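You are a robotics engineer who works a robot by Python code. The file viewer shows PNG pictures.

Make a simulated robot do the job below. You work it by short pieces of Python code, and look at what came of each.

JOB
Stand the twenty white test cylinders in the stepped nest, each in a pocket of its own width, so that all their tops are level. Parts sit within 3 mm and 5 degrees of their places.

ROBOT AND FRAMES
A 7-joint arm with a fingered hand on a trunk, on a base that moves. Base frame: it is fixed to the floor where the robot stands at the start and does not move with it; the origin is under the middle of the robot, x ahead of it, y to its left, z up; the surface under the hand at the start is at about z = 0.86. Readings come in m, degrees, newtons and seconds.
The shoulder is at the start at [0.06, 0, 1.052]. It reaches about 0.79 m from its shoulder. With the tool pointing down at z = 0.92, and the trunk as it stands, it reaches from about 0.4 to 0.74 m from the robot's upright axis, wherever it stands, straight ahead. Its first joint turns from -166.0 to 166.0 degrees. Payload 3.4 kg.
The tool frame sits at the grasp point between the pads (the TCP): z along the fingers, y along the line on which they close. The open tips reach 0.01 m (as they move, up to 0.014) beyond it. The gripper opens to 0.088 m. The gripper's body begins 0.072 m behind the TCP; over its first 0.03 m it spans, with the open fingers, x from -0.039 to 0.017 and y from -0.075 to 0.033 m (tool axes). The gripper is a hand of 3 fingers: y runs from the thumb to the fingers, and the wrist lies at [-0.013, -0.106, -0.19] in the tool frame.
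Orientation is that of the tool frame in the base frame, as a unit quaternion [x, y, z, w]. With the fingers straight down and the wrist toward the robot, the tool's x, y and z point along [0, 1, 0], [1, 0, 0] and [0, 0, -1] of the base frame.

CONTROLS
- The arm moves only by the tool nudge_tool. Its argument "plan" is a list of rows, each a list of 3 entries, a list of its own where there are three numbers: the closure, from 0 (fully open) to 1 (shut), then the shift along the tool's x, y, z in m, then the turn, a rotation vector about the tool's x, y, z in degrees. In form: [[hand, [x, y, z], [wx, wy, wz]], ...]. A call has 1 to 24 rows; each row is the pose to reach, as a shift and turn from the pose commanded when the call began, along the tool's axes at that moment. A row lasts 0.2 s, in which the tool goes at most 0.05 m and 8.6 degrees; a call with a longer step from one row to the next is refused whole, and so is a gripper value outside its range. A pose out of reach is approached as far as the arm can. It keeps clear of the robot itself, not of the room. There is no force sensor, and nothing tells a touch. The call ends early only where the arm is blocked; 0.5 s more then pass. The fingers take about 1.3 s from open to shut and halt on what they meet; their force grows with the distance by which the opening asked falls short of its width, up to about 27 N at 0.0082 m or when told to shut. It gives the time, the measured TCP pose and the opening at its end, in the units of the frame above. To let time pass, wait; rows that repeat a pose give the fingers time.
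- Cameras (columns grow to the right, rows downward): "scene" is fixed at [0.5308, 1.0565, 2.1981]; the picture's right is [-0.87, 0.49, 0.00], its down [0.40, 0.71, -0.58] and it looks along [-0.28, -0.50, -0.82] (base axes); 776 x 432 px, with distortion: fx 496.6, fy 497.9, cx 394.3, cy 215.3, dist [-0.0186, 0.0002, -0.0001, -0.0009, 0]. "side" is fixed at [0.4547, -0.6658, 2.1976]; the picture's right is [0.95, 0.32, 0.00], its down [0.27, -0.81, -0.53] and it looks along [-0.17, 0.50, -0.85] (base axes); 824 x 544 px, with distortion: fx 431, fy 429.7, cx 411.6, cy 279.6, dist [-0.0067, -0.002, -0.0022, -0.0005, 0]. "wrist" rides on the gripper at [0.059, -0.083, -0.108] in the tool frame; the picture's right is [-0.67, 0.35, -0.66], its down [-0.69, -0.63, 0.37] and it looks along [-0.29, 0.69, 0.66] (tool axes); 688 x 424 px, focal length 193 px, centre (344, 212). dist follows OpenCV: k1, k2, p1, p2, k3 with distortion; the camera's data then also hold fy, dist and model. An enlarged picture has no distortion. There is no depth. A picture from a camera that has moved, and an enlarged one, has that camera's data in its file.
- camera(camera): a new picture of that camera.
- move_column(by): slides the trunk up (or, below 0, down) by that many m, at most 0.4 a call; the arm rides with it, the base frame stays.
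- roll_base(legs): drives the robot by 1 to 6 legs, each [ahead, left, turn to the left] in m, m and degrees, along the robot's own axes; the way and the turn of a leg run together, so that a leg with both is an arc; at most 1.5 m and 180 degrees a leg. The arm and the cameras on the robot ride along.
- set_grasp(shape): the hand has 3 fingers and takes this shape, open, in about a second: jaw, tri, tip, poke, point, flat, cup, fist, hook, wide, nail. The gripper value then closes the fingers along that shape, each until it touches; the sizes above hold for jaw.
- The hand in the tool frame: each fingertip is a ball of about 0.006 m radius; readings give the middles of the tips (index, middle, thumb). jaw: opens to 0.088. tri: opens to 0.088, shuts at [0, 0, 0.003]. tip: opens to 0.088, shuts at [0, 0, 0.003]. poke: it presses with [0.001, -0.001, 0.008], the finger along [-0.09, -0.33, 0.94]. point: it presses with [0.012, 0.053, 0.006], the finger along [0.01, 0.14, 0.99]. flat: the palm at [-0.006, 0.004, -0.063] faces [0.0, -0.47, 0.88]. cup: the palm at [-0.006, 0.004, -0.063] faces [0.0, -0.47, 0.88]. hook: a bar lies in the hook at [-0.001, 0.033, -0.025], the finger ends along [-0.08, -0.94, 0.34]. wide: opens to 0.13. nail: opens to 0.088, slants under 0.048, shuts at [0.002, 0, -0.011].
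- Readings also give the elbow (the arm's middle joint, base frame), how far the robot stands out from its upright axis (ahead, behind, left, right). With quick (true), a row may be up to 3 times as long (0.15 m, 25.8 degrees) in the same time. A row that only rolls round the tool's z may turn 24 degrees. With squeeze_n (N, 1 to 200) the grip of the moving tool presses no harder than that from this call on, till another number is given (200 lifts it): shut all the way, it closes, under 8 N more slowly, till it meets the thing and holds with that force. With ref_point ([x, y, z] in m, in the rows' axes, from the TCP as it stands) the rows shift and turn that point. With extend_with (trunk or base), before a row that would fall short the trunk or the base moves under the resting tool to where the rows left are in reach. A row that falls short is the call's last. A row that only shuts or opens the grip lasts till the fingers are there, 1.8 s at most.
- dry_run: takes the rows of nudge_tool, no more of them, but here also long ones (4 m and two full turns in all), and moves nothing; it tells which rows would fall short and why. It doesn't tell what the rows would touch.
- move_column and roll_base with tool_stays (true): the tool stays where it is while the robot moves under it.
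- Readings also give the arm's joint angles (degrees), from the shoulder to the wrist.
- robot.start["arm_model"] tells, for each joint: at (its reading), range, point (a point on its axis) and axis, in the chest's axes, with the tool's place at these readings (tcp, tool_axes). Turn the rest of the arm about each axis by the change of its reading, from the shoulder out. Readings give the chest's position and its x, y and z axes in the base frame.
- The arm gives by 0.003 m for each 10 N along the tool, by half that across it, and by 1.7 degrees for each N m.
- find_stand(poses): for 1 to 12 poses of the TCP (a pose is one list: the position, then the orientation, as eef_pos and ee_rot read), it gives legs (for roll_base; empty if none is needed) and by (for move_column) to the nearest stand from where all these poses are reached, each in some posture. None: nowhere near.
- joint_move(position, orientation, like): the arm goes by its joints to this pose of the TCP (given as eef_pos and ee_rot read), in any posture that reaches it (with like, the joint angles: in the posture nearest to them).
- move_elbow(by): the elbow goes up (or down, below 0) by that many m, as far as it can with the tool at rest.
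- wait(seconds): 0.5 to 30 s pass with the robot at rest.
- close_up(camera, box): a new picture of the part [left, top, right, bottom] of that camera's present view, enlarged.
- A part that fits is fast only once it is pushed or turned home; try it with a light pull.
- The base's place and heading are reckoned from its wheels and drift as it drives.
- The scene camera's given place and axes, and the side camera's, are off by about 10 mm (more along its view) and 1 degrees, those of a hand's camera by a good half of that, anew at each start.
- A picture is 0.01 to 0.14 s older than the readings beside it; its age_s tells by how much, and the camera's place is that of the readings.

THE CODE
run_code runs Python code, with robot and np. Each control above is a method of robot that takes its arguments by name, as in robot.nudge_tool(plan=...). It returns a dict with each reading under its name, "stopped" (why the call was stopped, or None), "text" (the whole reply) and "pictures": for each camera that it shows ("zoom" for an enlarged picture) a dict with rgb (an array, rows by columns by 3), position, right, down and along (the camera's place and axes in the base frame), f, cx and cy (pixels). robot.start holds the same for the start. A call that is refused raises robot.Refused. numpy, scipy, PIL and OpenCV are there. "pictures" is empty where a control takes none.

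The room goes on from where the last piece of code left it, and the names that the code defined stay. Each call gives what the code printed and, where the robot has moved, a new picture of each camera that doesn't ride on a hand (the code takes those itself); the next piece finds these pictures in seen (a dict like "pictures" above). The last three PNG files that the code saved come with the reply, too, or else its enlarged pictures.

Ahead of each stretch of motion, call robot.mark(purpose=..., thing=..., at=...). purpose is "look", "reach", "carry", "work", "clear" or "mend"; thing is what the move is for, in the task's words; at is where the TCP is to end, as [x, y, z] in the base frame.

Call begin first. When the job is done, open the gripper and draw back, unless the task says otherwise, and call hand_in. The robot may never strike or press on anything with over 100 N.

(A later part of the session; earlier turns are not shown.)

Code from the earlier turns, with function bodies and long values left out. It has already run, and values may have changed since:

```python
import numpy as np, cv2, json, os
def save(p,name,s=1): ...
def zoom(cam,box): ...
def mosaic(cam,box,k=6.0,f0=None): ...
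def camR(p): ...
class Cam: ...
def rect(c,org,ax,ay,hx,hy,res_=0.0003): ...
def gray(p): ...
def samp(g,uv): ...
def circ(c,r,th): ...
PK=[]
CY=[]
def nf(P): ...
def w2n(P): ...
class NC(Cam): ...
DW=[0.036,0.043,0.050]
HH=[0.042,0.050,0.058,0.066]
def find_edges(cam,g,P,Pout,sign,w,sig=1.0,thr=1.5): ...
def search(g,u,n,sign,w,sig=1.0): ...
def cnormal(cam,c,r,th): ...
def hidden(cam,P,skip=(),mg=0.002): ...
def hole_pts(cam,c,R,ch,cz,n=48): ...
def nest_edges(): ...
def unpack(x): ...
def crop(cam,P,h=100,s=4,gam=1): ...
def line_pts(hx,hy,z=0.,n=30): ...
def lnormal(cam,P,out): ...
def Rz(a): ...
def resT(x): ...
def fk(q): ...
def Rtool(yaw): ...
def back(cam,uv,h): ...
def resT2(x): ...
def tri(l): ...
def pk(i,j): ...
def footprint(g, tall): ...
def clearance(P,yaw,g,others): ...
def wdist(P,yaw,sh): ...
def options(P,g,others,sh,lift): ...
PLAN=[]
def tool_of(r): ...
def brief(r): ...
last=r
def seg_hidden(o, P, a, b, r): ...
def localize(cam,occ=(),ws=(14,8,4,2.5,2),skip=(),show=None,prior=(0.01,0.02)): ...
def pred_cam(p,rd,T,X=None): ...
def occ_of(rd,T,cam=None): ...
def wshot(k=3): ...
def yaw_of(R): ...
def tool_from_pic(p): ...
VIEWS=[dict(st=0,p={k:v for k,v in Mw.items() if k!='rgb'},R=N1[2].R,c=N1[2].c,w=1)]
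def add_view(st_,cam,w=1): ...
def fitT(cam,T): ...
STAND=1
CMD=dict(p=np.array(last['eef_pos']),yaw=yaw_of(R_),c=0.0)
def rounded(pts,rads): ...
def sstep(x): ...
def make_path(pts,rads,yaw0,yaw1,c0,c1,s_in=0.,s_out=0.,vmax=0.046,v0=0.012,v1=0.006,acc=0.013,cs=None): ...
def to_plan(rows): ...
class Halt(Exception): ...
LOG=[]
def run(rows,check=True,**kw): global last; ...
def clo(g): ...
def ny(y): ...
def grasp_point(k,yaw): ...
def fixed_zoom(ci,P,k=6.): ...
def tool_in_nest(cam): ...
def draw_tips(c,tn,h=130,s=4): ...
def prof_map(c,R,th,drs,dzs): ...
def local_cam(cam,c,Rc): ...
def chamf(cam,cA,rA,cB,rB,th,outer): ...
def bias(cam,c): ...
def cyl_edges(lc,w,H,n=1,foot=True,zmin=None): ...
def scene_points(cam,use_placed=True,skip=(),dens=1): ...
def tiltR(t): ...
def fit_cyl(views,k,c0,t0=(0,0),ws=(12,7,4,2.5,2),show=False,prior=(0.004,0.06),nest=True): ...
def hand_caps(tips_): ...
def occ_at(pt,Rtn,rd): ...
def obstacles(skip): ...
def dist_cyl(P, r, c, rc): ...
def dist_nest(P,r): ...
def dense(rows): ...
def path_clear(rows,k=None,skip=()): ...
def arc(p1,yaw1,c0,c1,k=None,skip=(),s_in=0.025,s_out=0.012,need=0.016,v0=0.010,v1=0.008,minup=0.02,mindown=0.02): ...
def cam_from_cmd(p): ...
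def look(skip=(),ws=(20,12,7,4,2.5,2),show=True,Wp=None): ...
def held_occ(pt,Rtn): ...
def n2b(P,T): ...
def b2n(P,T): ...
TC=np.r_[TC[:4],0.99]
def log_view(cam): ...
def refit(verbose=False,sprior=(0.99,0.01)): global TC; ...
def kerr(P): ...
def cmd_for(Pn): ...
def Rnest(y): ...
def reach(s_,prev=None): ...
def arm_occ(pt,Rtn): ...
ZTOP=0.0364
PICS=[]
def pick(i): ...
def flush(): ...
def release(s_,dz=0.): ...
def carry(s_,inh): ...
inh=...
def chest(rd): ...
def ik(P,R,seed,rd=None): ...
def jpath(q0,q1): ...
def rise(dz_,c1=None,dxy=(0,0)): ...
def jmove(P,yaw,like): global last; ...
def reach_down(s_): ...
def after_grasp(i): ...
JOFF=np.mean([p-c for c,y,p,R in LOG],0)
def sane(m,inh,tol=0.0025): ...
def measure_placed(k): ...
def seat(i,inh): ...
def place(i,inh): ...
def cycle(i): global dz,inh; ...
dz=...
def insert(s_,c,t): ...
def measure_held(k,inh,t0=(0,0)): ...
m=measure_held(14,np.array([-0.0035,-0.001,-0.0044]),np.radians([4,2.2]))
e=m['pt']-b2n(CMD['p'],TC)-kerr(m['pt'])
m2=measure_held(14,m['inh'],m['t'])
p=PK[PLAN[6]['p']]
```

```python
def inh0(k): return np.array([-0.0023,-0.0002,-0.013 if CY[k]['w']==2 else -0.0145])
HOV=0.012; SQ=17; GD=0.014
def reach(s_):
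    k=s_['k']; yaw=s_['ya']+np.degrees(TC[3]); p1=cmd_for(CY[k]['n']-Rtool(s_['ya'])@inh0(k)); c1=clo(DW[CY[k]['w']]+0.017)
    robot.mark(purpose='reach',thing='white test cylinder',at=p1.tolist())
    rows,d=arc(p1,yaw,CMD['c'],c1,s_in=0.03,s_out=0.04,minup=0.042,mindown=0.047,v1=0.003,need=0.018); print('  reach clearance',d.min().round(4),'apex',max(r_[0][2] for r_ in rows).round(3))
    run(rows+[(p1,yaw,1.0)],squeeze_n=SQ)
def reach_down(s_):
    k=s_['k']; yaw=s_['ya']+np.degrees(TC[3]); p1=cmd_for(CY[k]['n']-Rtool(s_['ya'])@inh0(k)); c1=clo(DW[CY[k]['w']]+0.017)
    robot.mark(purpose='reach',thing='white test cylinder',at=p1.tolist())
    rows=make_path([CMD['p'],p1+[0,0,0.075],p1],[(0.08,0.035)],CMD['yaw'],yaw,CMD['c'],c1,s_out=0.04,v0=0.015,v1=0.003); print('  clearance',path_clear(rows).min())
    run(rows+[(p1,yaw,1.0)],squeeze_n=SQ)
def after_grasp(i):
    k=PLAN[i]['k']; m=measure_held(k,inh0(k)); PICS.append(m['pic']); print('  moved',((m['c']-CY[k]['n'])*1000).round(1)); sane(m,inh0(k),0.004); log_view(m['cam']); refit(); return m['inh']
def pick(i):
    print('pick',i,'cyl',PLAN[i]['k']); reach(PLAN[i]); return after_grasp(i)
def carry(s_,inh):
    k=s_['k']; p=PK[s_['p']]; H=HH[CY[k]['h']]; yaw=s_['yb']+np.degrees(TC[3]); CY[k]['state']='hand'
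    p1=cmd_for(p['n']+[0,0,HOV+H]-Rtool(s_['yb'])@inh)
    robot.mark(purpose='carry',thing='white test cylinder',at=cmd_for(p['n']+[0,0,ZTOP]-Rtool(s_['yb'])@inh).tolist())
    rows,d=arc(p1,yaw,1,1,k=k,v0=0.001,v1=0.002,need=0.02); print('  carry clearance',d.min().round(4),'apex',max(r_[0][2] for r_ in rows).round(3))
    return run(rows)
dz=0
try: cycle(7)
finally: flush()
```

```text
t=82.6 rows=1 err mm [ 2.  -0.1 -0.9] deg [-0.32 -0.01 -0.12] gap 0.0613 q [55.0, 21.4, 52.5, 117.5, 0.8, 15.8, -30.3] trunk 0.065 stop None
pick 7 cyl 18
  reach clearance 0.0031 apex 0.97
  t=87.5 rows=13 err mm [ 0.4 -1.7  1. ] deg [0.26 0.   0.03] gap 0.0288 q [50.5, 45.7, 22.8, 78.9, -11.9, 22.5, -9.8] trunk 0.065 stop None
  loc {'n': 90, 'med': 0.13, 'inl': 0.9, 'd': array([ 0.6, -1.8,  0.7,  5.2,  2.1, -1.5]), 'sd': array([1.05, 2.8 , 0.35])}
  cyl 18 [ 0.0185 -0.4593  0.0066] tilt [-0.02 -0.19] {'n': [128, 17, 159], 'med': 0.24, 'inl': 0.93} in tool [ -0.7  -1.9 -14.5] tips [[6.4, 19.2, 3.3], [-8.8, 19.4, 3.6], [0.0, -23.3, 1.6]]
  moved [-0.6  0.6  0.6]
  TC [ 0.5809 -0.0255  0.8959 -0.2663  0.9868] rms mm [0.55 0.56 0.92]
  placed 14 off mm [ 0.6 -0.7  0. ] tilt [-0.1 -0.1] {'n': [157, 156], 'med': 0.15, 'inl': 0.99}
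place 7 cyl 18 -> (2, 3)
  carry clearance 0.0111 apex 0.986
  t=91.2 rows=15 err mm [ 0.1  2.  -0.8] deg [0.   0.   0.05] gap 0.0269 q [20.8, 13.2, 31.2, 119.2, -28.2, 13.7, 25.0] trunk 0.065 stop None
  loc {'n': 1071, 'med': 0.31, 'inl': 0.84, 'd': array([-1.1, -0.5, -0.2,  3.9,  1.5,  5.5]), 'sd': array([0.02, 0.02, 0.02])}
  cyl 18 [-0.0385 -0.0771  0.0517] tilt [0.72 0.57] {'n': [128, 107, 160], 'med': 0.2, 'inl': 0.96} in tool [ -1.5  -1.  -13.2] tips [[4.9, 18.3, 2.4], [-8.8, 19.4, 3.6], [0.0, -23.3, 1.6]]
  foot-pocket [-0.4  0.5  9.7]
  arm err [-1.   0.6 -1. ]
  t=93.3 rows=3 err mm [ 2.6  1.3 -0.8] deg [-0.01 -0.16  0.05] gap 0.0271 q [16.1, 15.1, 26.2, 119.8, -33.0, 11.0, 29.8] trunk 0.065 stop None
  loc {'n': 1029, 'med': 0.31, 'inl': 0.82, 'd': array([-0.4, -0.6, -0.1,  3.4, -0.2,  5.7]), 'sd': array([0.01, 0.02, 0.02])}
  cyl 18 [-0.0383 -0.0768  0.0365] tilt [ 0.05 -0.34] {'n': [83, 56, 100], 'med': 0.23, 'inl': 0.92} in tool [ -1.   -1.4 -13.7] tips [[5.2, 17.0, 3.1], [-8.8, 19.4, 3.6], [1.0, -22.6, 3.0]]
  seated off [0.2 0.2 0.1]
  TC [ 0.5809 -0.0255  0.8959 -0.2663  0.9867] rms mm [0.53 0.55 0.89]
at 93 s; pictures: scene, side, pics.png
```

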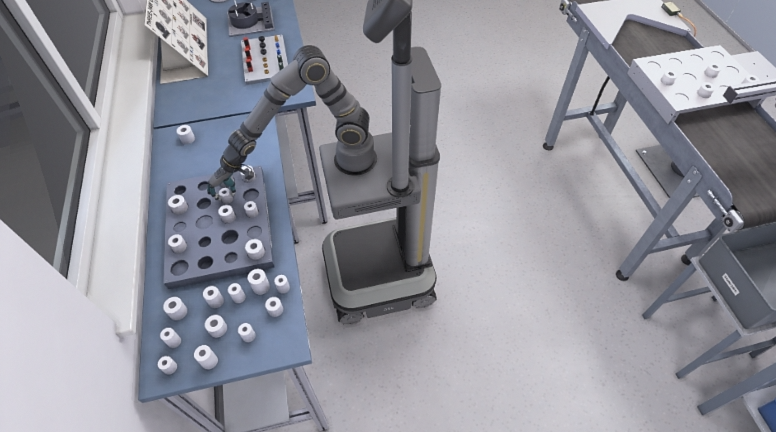

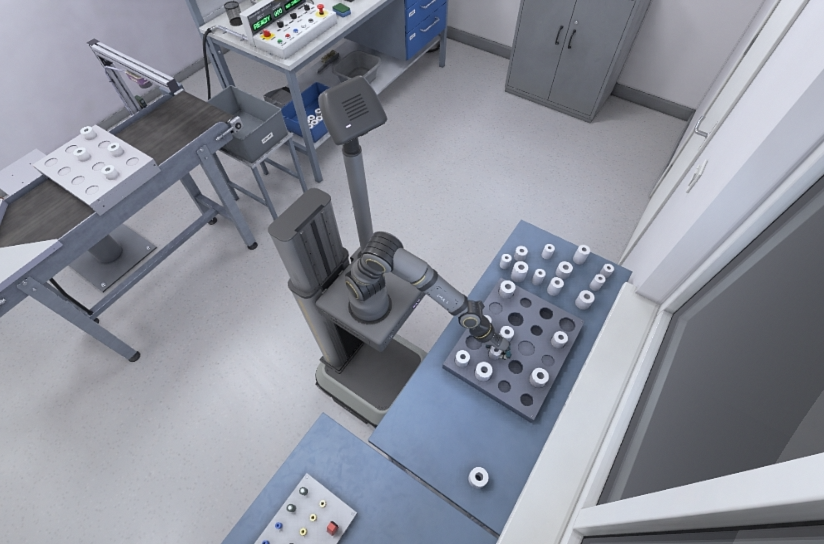

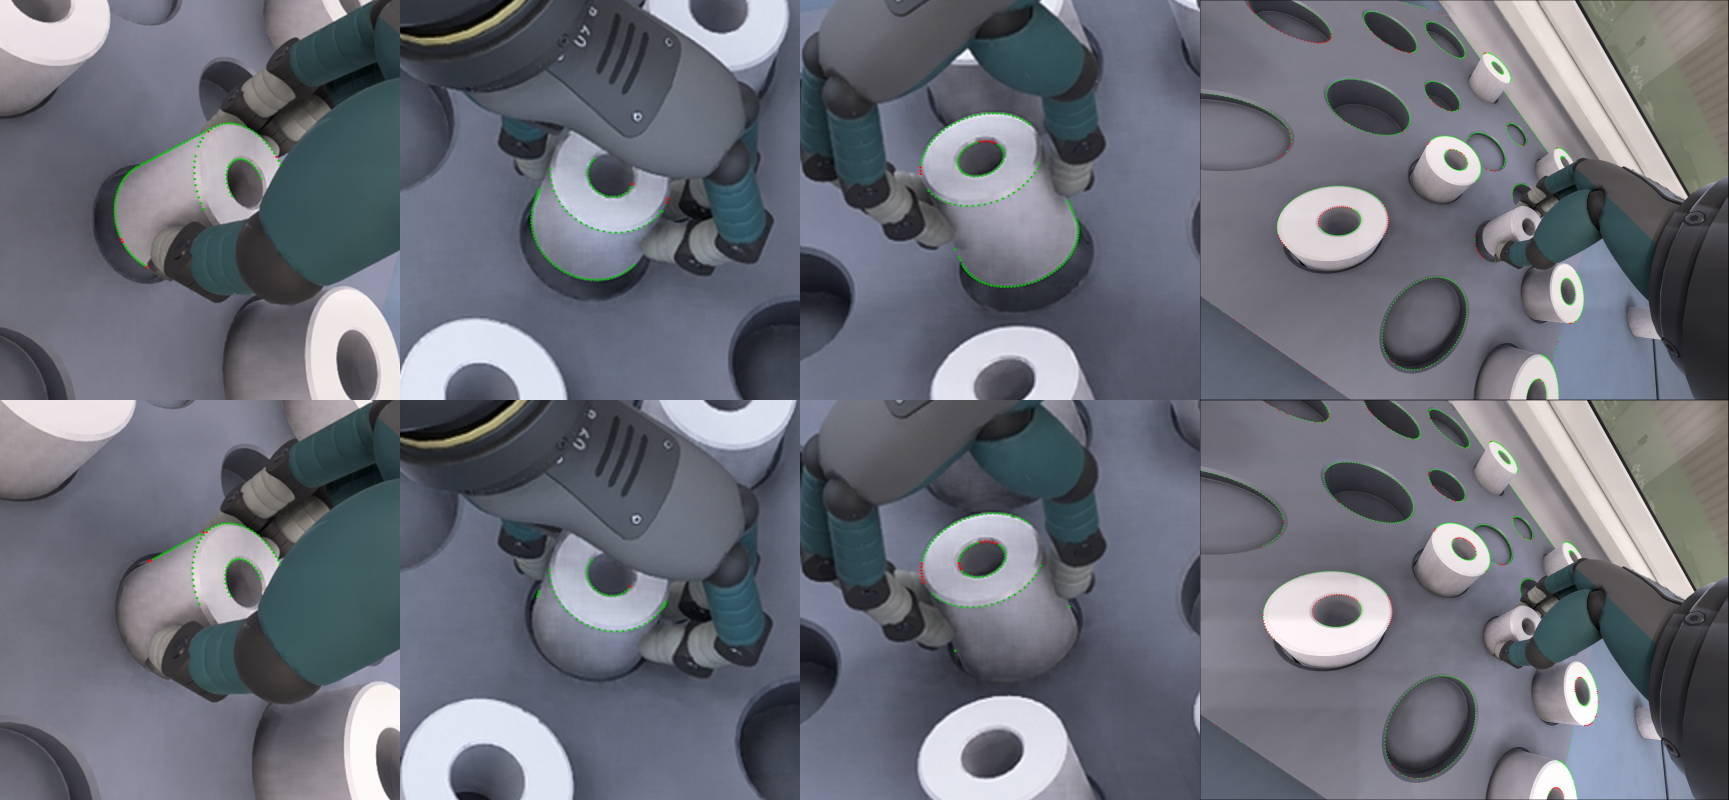

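```python
VIEWS.pop(-2); refit()
def look(skip=(),ws=(20,12,7,4,2.5,2),show=True,Wp=None):
    Wp=wshot() if Wp is None else Wp; c0=cam_from_cmd(Wp); pt,Rtn=tool_in_nest(c0); c0=c0.moved(np.r_[kerr(pt),0,0,0]); pt,Rtn=tool_in_nest(c0)
    try:
        cam,info=localize(c0,occ_at(pt,Rtn,last)+held_occ(pt,Rtn),skip=skip,ws=ws,show=show); im=info.pop('im',None); good=info['sd'].max()<0.35 and info['inl']>0.55
    except Exception as ex_: info=repr(ex_); good=False; im=Wp['rgb']
    if not good: cam=c0
    cam.good=good; pt,Rtn=tool_in_nest(cam); print('  loc',good,info); return cam,pt,Rtn,occ_at(pt,Rtn,last),im
def log_view(cam):
    if getattr(cam,'good',True): add_view(STAND,cam); VIEWS[-1]['cmd']=(CMD['p'].copy(),CMD['yaw'])
def sane(m,inh,tol=0.0028):
    if m['info']['inl']<(0.6 if m['cam'].good else 0.4) or sum(m['info']['n'])<100 or np.abs(m['inh']-inh).max()>tol or np.degrees(np.linalg.norm(m['t']))>3.2: raise Halt('doubtful measurement')
try: cycle(8)
finally: flush()
```

```text
TC [ 0.5809 -0.0255  0.8959 -0.2663  0.9873] rms mm [0.54 0.49 0.92]
  t=94.7 rows=1 err mm [ 0.7  0.1 -1.7] deg [0.   0.   0.05] gap 0.046 q [16.0, 15.2, 26.0, 119.8, -33.1, 11.0, 29.9] trunk 0.065 stop None
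pick 8 cyl 19
  reach clearance 0.0022 apex 0.969
  t=99.8 rows=14 err mm [ 1.1 -0.1  1. ] deg [ 0.19 -0.17  0.18] gap 0.0401 q [33.6, 56.3, 16.3, 56.7, -26.3, 32.9, 18.7] trunk 0.065 stop None
numpy/_core/fromnumeric.py:3860: RuntimeWarning: Mean of empty slice.
  return _methods._mean(a, axis=axis, dtype=dtype,
numpy/_core/_methods.py:144: RuntimeWarning: invalid value encountered in scalar divide
  ret = ret.dtype.type(ret / rcount)
code16:48: RuntimeWarning: Mean of empty slice.
  info=dict(n=len(e),med=round(float(np.median(np.abs(e))),2),inl=round(float((np.abs(e)<0.7).mean()),2),d=(tot*1000).round(1),sd=(np.sqrt(np.diag(cov))[:3]*1000).round(2))
  loc False {'n': 0, 'med': nan, 'inl': nan, 'd': array([0., 0., 0., 0., 0., 0.]), 'sd': array([10., 10., 10.])}
  cyl 19 [ 0.0994 -0.4279  0.0137] tilt [0.09 0.  ] {'n': [69, 69, 134], 'med': 0.18, 'inl': 0.72} in tool [ -2.7  -1.3 -12.7] tips [[5.2, 24.1, 2.3], [-10.0, 24.4, 4.2], [0.3, -30.1, 2.6]]
  moved [-1.2  0.2 -0.3]
  TC [ 0.5809 -0.0255  0.8959 -0.2663  0.9873] rms mm [0.54 0.49 0.92]
  placed 18 off mm [ 0.4 -0.2  0. ] tilt [ 0.1 -0. ] {'n': [158, 156], 'med': 0.13, 'inl': 0.98}
place 8 cyl 19 -> (3, 3)
  carry clearance 0.013 apex 0.992
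  t=103.5 rows=15 err mm [-0.2  2.1 -1.8] deg [ 0.21 -0.27 -0.06] gap 0.0394 q [41.7, -7.6, 53.2, 136.4, -1.4, 11.6, 12.2] trunk 0.065 stop None
  loc True {'n': 879, 'med': 0.21, 'inl': 0.93, 'd': array([-0.9,  0.2, -0.8,  4.1, -1.1, -2. ]), 'sd': array([0.02, 0.03, 0.02])}
  cyl 19 [-0.1172 -0.0769  0.0609] tilt [1.18 0.26] {'n': [127, 123, 160], 'med': 0.28, 'inl': 0.85} in tool [ -2.9  -2.1 -12.6] tips [[6.0, 24.5, 2.4], [-10.0, 24.4, 4.2], [-0.5, -30.0, 2.8]]
  foot-pocket [-2.   1.2 10.9]
  arm err [-0.9  0.4 -1. ]
  t=105.0 rows=4 err mm [ 0.2  0.8 -0.5] deg [-0.02 -0.16 -0.15] gap 0.0396 q [70.8, -4.8, 82.8, 137.5, -15.8, 6.8, 26.2] trunk 0.065 stop None
  loc True {'n': 886, 'med': 0.23, 'inl': 0.92, 'd': array([-1.1,  0.3, -0.3,  1.2, -1.6, -1.1]), 'sd': array([0.01, 0.03, 0.02])}
  cyl 19 [-0.1165 -0.0779  0.0369] tilt [ 1.03 -0.22] {'n': [73, 70, 93], 'med': 0.29, 'inl': 0.83} in tool [ -3.1  -2.8 -12.9] tips [[4.8, 24.2, 2.4], [-8.9, 24.4, 3.0], [1.2, -31.2, 3.5]]
  seated off [-1.  -0.9  0.5]
  TC [ 0.581  -0.0256  0.8959 -0.2664  0.987 ] rms mm [0.59 0.49 0.89]
at 105 s; pictures: scene, side, pics.png
```

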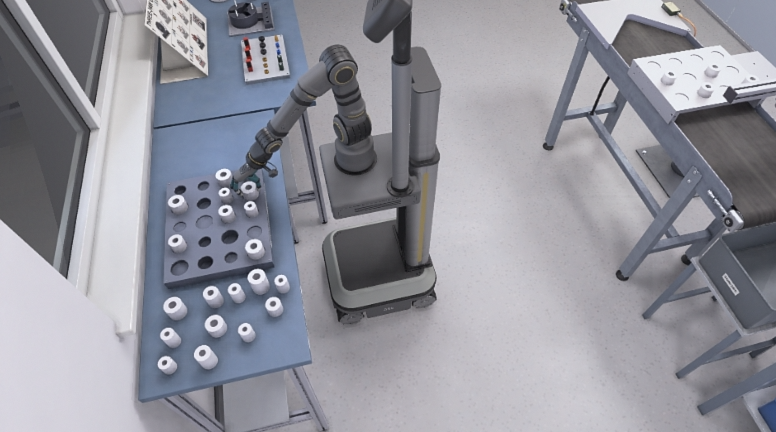

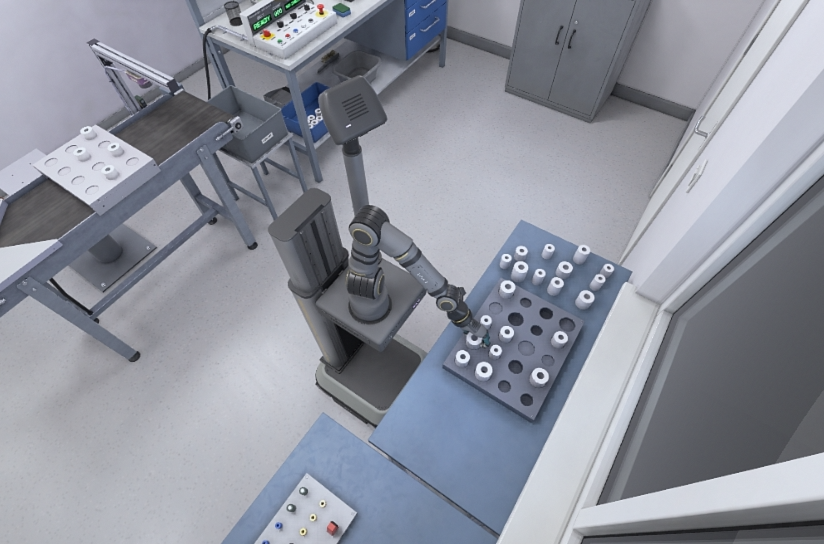

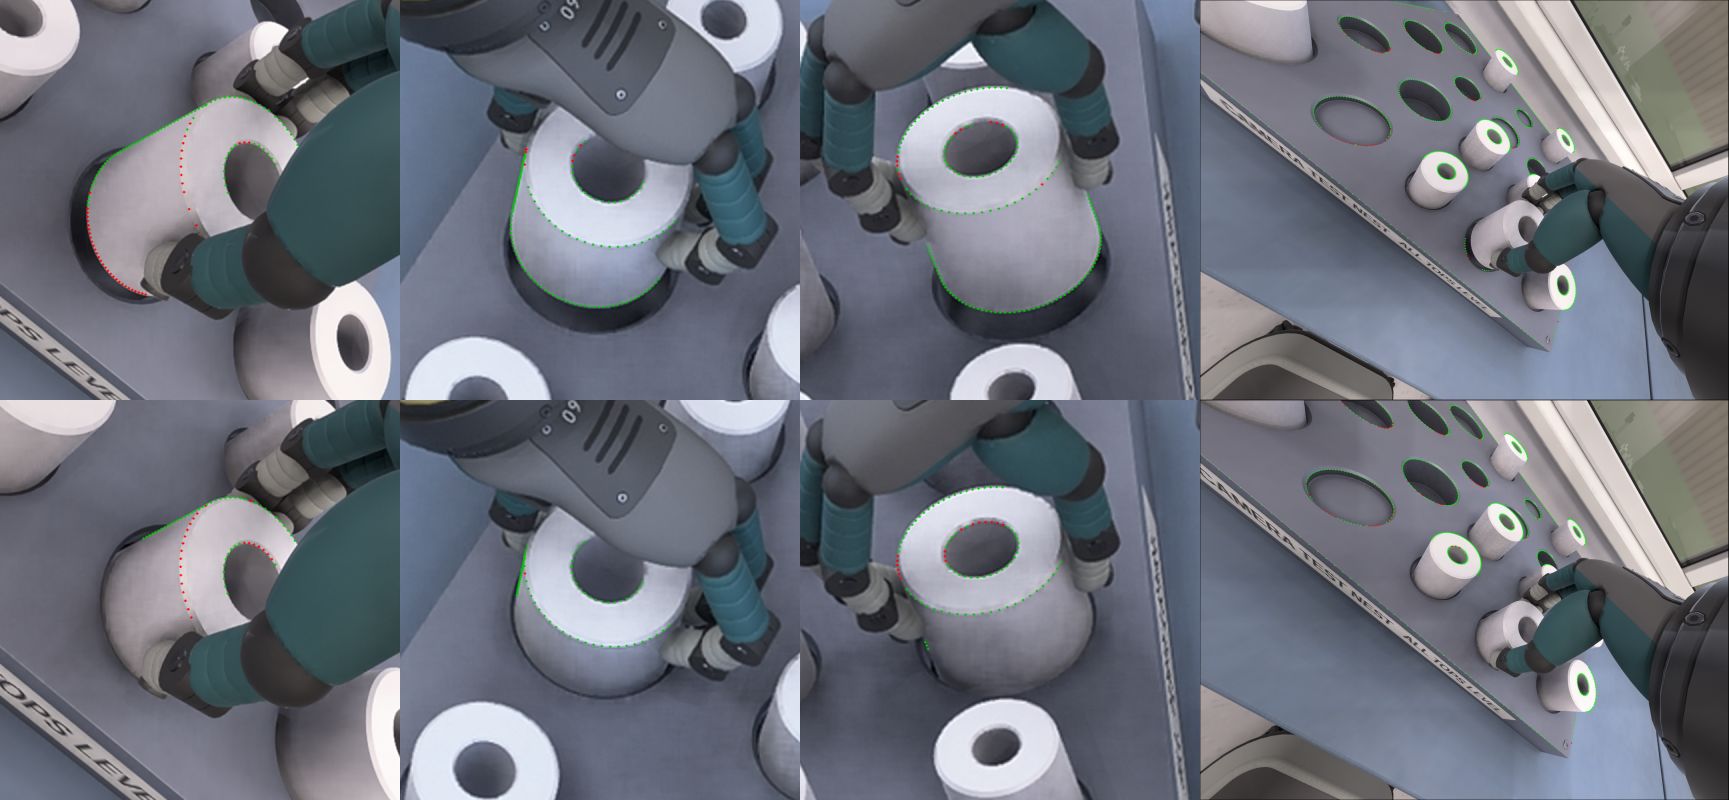

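```python
def release(s_,dz=0.):
    k=s_['k']; p=PK[s_['p']]; rows=[]; P=CMD['p'].copy()
    if dz>0.0015: P=P-[0,0,dz-0.0003]; rows.append((P,CMD['yaw'],1.0))
    robot.mark(purpose='clear',thing='white test cylinder',at=P.tolist())
    run(rows+[(P,CMD['yaw'],clo(DW[CY[k]['w']]+0.013))],check=False)
    CY[k].update(state='placed',n=p['n']+[0,0,0.0365],meas=False); p['full']=k
release(PLAN[8],dz)
def lookahead(idx,first_is_place=False):
    rows=[(CMD['p']+[0,0,0.06],CMD['yaw'],0)]
    for i in idx:
        s_=PLAN[i]; a=n2b(CY[s_['k']]['n']-[0,0,0.014],TC); b=n2b(PK[s_['p']]['n']+[0,0,0.022],TC); ya,yb=ny2(s_['ya']),ny2(s_['yb'])
        rows+=[(np.r_[a[:2],0.98],ya,0),(a,ya,0),(np.r_[a[:2],0.995],ya,0),(np.r_[b[:2],0.995],yb,0),(b,yb,0),(np.r_[b[:2],0.98],yb,0)]
    return robot.dry_run(plan=to_plan(rows))['text'].split('\n')[0]
def ny2(y): return y+np.degrees(TC[3])
print(lookahead([9])); print(lookahead([9,10,11]))
```

```text
t=106.6 rows=1 err mm [ 0.2  0.7 -0.4] deg [-0.02 -0.16 -0.15] gap 0.0642 q [70.8, -4.8, 82.7, 137.5, -15.8, 6.8, 26.2] trunk 0.065 stop None
every row is in reach
every row is in reach
at 107 s; pictures: scene, side
```

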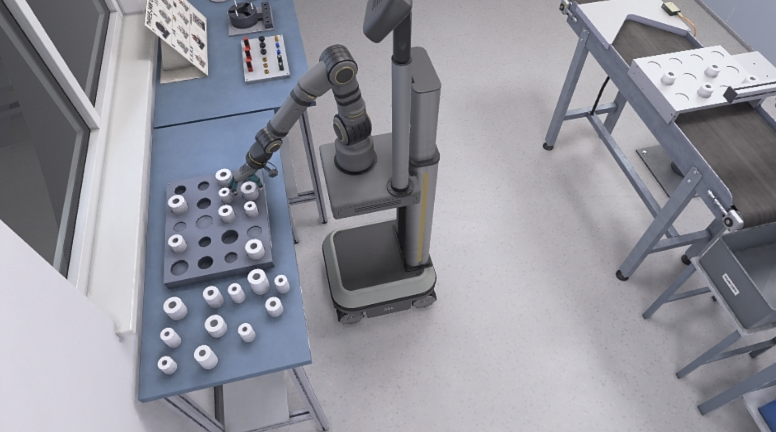

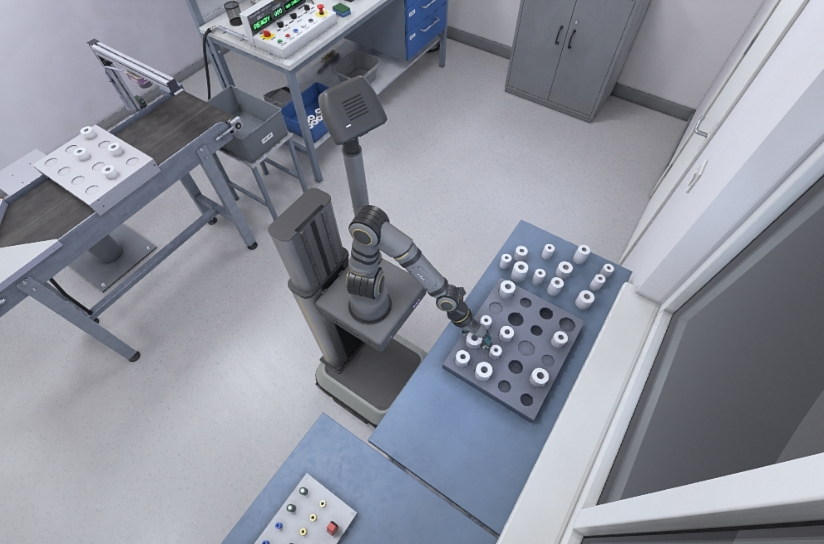

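```python
def rest_of_cycle(i):
    global inh,dz
    inh=pick(i)
    for k,c in enumerate(CY):
        if c['state']=='placed' and not c['meas']: measure_placed(k)
    dz=place(i,inh)
try: rest_of_cycle(9)
finally: flush()
```

```text
pick 9 cyl 2
  reach clearance 0.0027 apex 0.966
  t=111.4 rows=15 err mm [-0.2  1.2 -2.1] deg [-0.03  0.25 -0.05] gap 0.0422 q [-4.9, 47.5, 53.1, 89.1, -40.4, 27.7, -0.5] trunk 0.065 stop None
  loc True {'n': 472, 'med': 0.24, 'inl': 0.84, 'd': array([ 0. ,  1.2, -1.3, -6.2,  6.5,  0.9]), 'sd': array([0.02, 0.03, 0.04])}
  cyl 2 [-0.1144  0.2571  0.0302] tilt [-0.12  0.07] {'n': [132, 126, 114], 'med': 0.24, 'inl': 0.85} in tool [ -3.4  -1.4 -15.4] tips [[5.0, 24.8, 3.5], [-10.5, 27.3, 3.2], [-0.2, -28.8, 3.2]]
  moved [-0.2 -0.9  0.2]
  TC [ 0.581  -0.0257  0.8961 -0.2666  0.9867] rms mm [0.59 0.5  0.97]
  placed 19 off mm [-0.8 -0.6 -0.2] tilt [0.2 0.1] {'n': [150, 0], 'med': 0.1, 'inl': 0.98}
place 9 cyl 2 -> (2, 1)
  carry clearance 0.0101 apex 1.005
  t=114.0 rows=10 err mm [ 1.5 -0.4 -0.7] deg [0.16 0.03 0.28] gap 0.0392 q [23.1, 29.9, 55.4, 103.3, -30.8, 24.6, 4.6] trunk 0.065 stop None
  loc True {'n': 1111, 'med': 0.25, 'inl': 0.91, 'd': array([ 1.5, -1.4, -0.3,  1.4,  3.2,  4.8]), 'sd': array([0.02, 0.02, 0.01])}
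  cyl 2 [-0.0367  0.0757  0.0771] tilt [0.88 0.62] {'n': [135, 146, 137], 'med': 0.26, 'inl': 0.76} in tool [ -4.3  -1.3 -15.1] tips [[5.0, 24.8, 3.5], [-9.4, 26.4, 3.9], [-0.2, -28.8, 3.2]]
  foot-pocket [ 1.1 -0.3 11.1]
  arm err [ 1.1 -0.7 -0.6]
  t=116.0 rows=6 err mm [ 1.1  0.2 -0.5] deg [0.16 0.03 0.28] gap 0.0392 q [17.6, 32.2, 48.2, 105.8, -34.7, 18.1, 8.0] trunk 0.065 stop None
  loc True {'n': 967, 'med': 0.29, 'inl': 0.84, 'd': array([ 0.3, -1.5, -0. ,  1.1,  3.5,  4.3]), 'sd': array([0.01, 0.02, 0.01])}
  cyl 2 [-0.0387  0.0759  0.0366] tilt [ 0.36 -0.02] {'n': [67, 75, 70], 'med': 0.27, 'inl': 0.81} in tool [ -4.1  -1.3 -15.4] tips [[5.0, 24.8, 3.5], [-9.4, 26.4, 3.9], [-0.2, -28.8, 3.2]]
  seated off [-0.2 -1.1  0.2]
  TC [ 0.581  -0.0256  0.8961 -0.2666  0.9868] rms mm [0.57 0.5  0.95]
at 116 s; pictures: scene, side, pics.png
```

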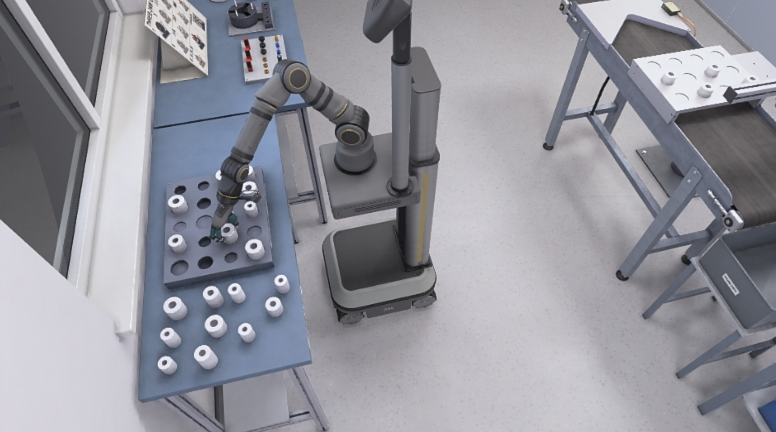

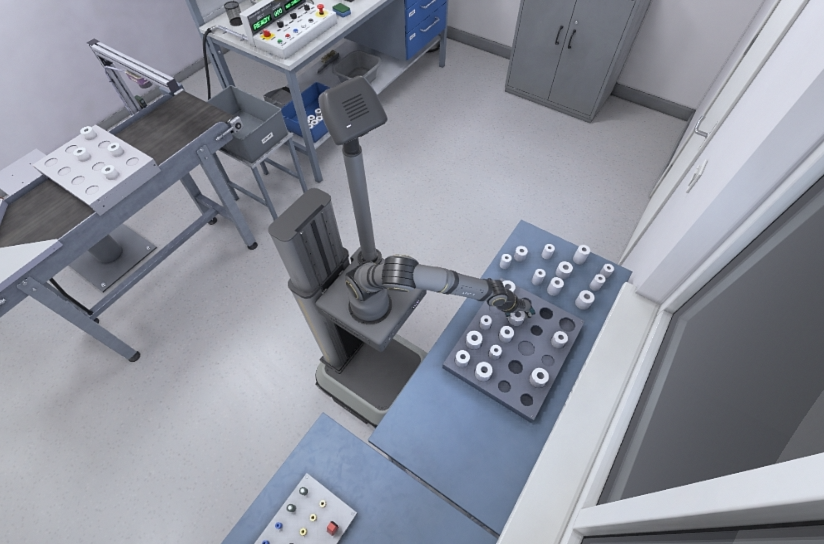

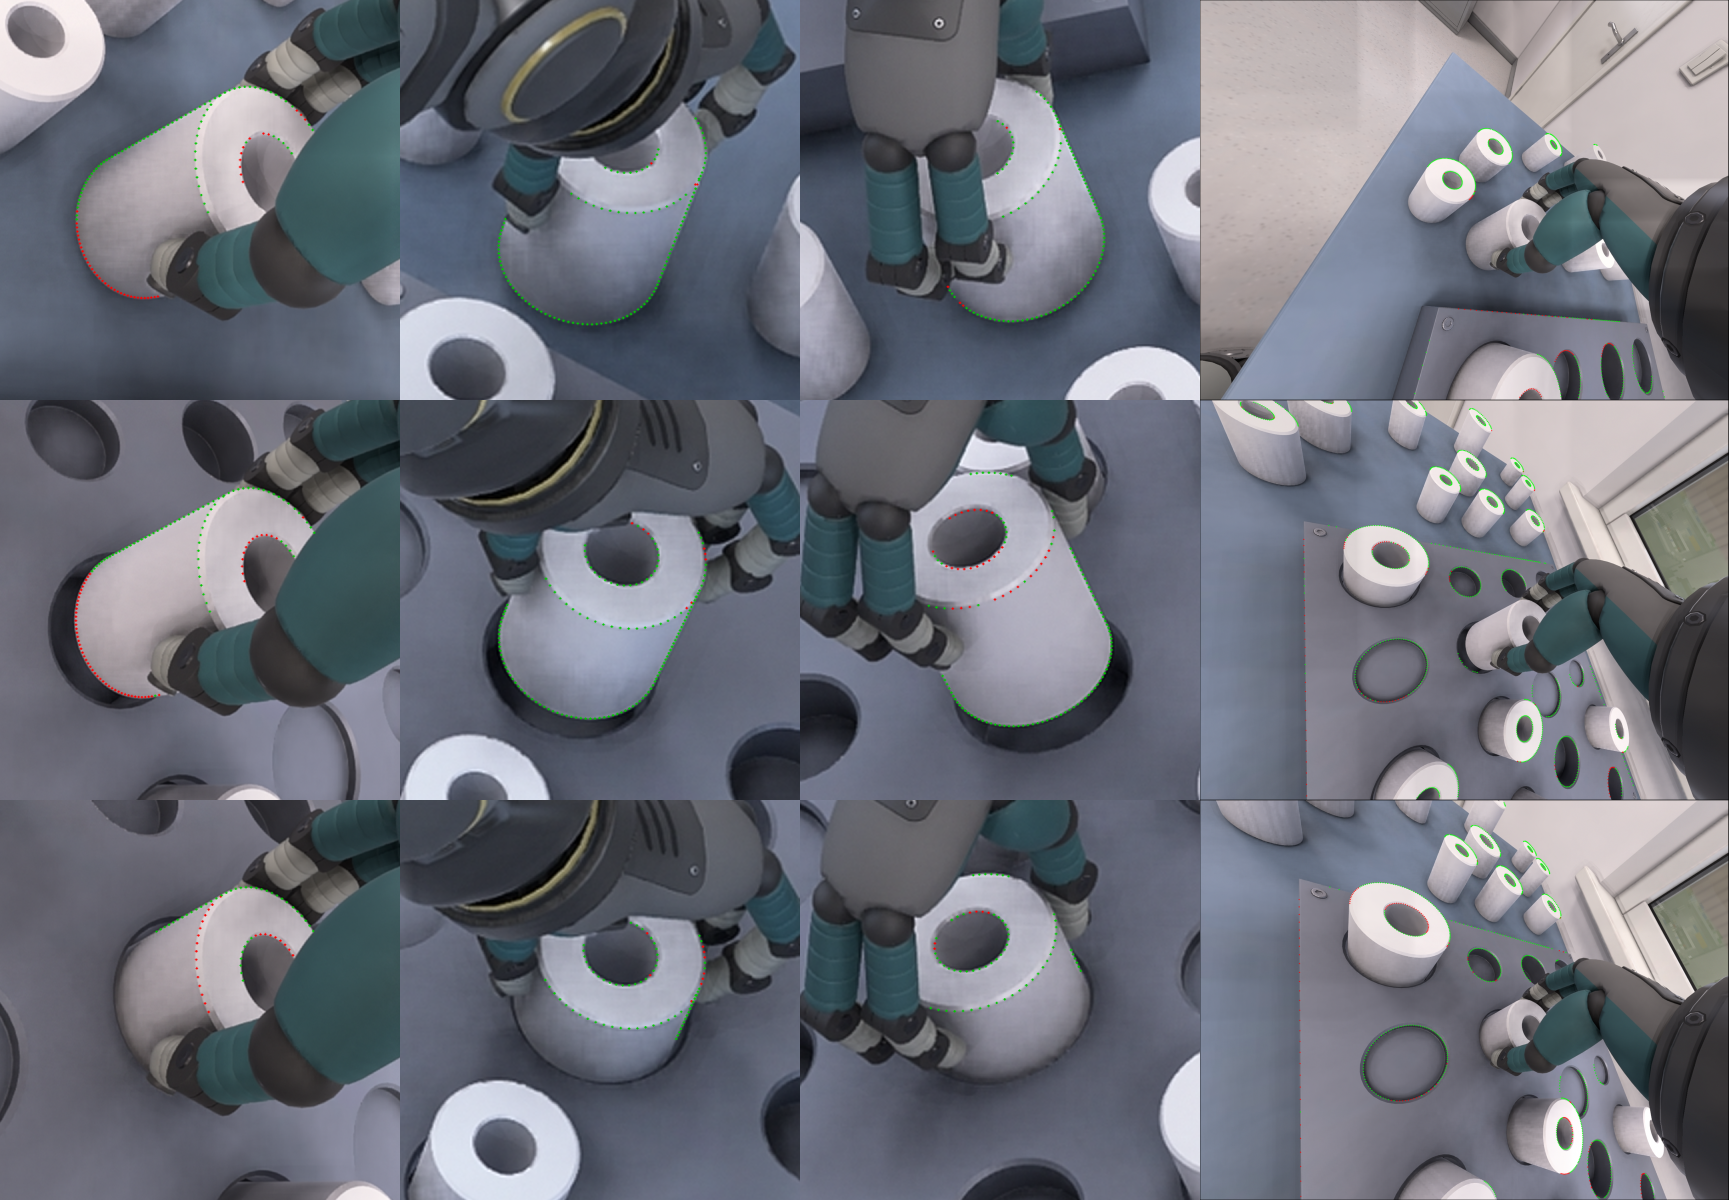

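```python
def inh0(k): return np.array([-0.0018,-0.0008,-0.013 if CY[k]['w']==2 else -0.0142])
try:
    for i in (10,11): cycle(i)
finally: flush()
```

```text
t=117.2 rows=1 err mm [ 0.3 -0.6 -1.1] deg [0.16 0.03 0.28] gap 0.0645 q [17.6, 32.4, 48.1, 105.7, -34.7, 18.1, 7.9] trunk 0.065 stop None
pick 10 cyl 3
  reach clearance 0.0044 apex 0.979
  t=121.3 rows=11 err mm [-0.6  0.9 -1.1] deg [-0.1  -0.21 -0.03] gap 0.0275 q [-15.8, 55.2, 43.9, 69.8, -43.8, 32.2, 9.2] trunk 0.065 stop None
  loc True {'n': 547, 'med': 0.25, 'inl': 0.83, 'd': array([ 0.6,  1.1,  0.6, -2.5, -0.6, -1.9]), 'sd': array([0.02, 0.02, 0.02])}
  cyl 3 [-0.0466  0.2786  0.0223] tilt [-0.24  0.49] {'n': [139, 136, 133], 'med': 0.3, 'inl': 0.94} in tool [ -2.   -1.1 -13.9] tips [[5.7, 17.9, 3.8], [-9.5, 20.9, 3.1], [-0.6, -22.7, 2.8]]
  moved [0.7 0.3 0.3]
  TC [ 0.581  -0.0257  0.8961 -0.2665  0.9865] rms mm [0.57 0.52 0.93]
  placed 2 off mm [-0.1 -1.4  0.5] tilt [-0.2  0.1] {'n': [139, 0], 'med': 0.11, 'inl': 0.99}
  placed 19 off mm [-0.8 -0.6 -0.1] tilt [0.2 0.1] {'n': [150, 0], 'med': 0.09, 'inl': 0.97}
place 10 cyl 3 -> (0, 4)
  carry clearance 0.0114 apex 1.003
  t=125.8 rows=16 err mm [ 1.1 -0.6  0.8] deg [-0.08 -0.24  0.1 ] gap 0.0275 q [30.4, 48.1, 43.3, 71.5, -29.9, 35.4, -4.1] trunk 0.065 stop None
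  loc True {'n': 512, 'med': 0.28, 'inl': 0.88, 'd': array([-0.4,  0.1,  0.8, -2.3, -3.9,  1.4]), 'sd': array([0.06, 0.04, 0.03])}
  cyl 3 [ 0.1165 -0.1545  0.0707] tilt [1.7  0.83] {'n': [132, 113, 164], 'med': 0.22, 'inl': 0.85} in tool [ -2.7  -0.3 -13.3] tips [[5.7, 17.9, 3.8], [-9.1, 19.5, 3.6], [1.1, -22.0, 2.0]]
  foot-pocket [ 0.2  1.3 12.7]
  arm err [ 0.1 -0.   1.3]
  t=127.6 rows=5 err mm [0.9 1.6 0.8] deg [-0.16 -0.16  0.1 ] gap 0.0272 q [30.7, 50.9, 42.8, 73.6, -33.3, 31.2, -2.2] trunk 0.065 stop None
  loc True {'n': 451, 'med': 0.34, 'inl': 0.79, 'd': array([-0.4,  0.6,  0. , -1.7, -3. ,  1.9]), 'sd': array([0.04, 0.04, 0.02])}
  cyl 3 [ 0.1155 -0.1545  0.0368] tilt [1.06 0.16] {'n': [71, 45, 97], 'med': 0.21, 'inl': 0.9} in tool [ -2.3  -0.9 -13.8] tips [[3.9, 18.0, 3.2], [-9.1, 19.5, 3.6], [1.1, -22.0, 2.0]]
  seated off [ 0.  -0.5  0.4]
  TC [ 0.581  -0.0257  0.896  -0.2665  0.9865] rms mm [0.55 0.51 0.93]
  t=128.9 rows=1 err mm [1.3 1.1 0.2] deg [-0.08 -0.24  0.1 ] gap 0.0477 q [30.6, 50.9, 42.7, 73.7, -33.3, 31.1, -2.2] trunk 0.065 stop None
pick 11 cyl 0
  reach clearance 0.0048 apex 0.968
  t=134.6 rows=17 err mm [-0.4  1.2 -0.1] deg [ 0.1  -0.24 -0.08] gap 0.0298 q [-36.0, 34.5, 30.3, 98.3, -70.1, 37.6, 85.9] trunk 0.065 stop None
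  loc True {'n': 367, 'med': 0.16, 'inl': 0.97, 'd': array([-0.9, -0.3,  1.6,  2.6,  0.7, -1.4]), 'sd': array([0.03, 0.06, 0.05])}
  cyl 0 [-0.1794  0.2764  0.0143] tilt [0.44 1.03] {'n': [135, 174, 124], 'med': 0.22, 'inl': 0.92} in tool [ -2.8  -0.3 -13.1] tips [[3.5, 19.0, 3.1], [-9.9, 19.9, 2.8], [-0.1, -21.4, 2.0]]
  moved [-0.1 -0.9  0.3]
  TC [ 0.581  -0.0257  0.896  -0.2668  0.9863] rms mm [0.58 0.5  0.91]
  placed 2 off mm [-0.1 -1.2  0.2] tilt [-0.  0.] {'n': [140, 139], 'med': 0.09, 'inl': 0.97}
  placed 3 off mm [-0.3 -0.8  0. ] tilt [-0.1  0. ] {'n': [144, 143], 'med': 0.16, 'inl': 0.97}
  placed 19 off mm [-0.7 -0.7  0.1] tilt [-0.1  0. ] {'n': [151, 149], 'med': 0.12, 'inl': 0.99}
place 11 cyl 0 -> (1, 4)
  carry clearance 0.0127 apex 0.988
  t=138.8 rows=16 err mm [ 1.   0.8 -0.8] deg [ 0.    0.   -0.07] gap 0.0276 q [32.4, 28.3, 34.9, 99.2, -17.4, 21.3, -1.6] trunk 0.065 stop None
  loc True {'n': 751, 'med': 0.36, 'inl': 0.69, 'd': array([ 0. , -0.1, -1.2,  1.9,  0.8, -2.1]), 'sd': array([0.02, 0.02, 0.02])}
  cyl 0 [ 0.0386 -0.1543  0.0604] tilt [1.02 0.81] {'n': [132, 106, 160], 'med': 0.3, 'inl': 0.82} in tool [ -3.1  -0.1 -12.8] tips [[4.9, 18.8, 2.8], [-9.9, 19.8, 3.2], [-0.1, -21.4, 2.0]]
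  foot-pocket [-0.6  0.6 10.4]
  arm err [-0.1 -0.1 -1.4]
  t=140.1 rows=4 err mm [ 0.   1.2 -0.6] deg [ 0.    0.   -0.07] gap 0.0276 q [30.4, 30.6, 32.4, 100.2, -19.0, 17.8, -0.7] trunk 0.065 stop None
  loc True {'n': 654, 'med': 0.44, 'inl': 0.66, 'd': array([ 0.3, -0.6,  0. ,  2.4,  1.2, -1.1]), 'sd': array([0.02, 0.02, 0.01])}
  cyl 0 [ 0.0391 -0.1551  0.0367] tilt [1.01 0.59] {'n': [75, 49, 99], 'med': 0.2, 'inl': 0.87} in tool [ -3.   -0.3 -12.8] tips [[4.9, 18.8, 2.8], [-9.9, 19.8, 3.2], [-0.1, -21.4, 2.0]]
  seated off [ 0.6 -1.1  0.3]
  TC [ 0.581  -0.0257  0.896  -0.2668  0.9863] rms mm [0.57 0.51 0.89]
at 140 s; pictures: scene, side, pics.png
```

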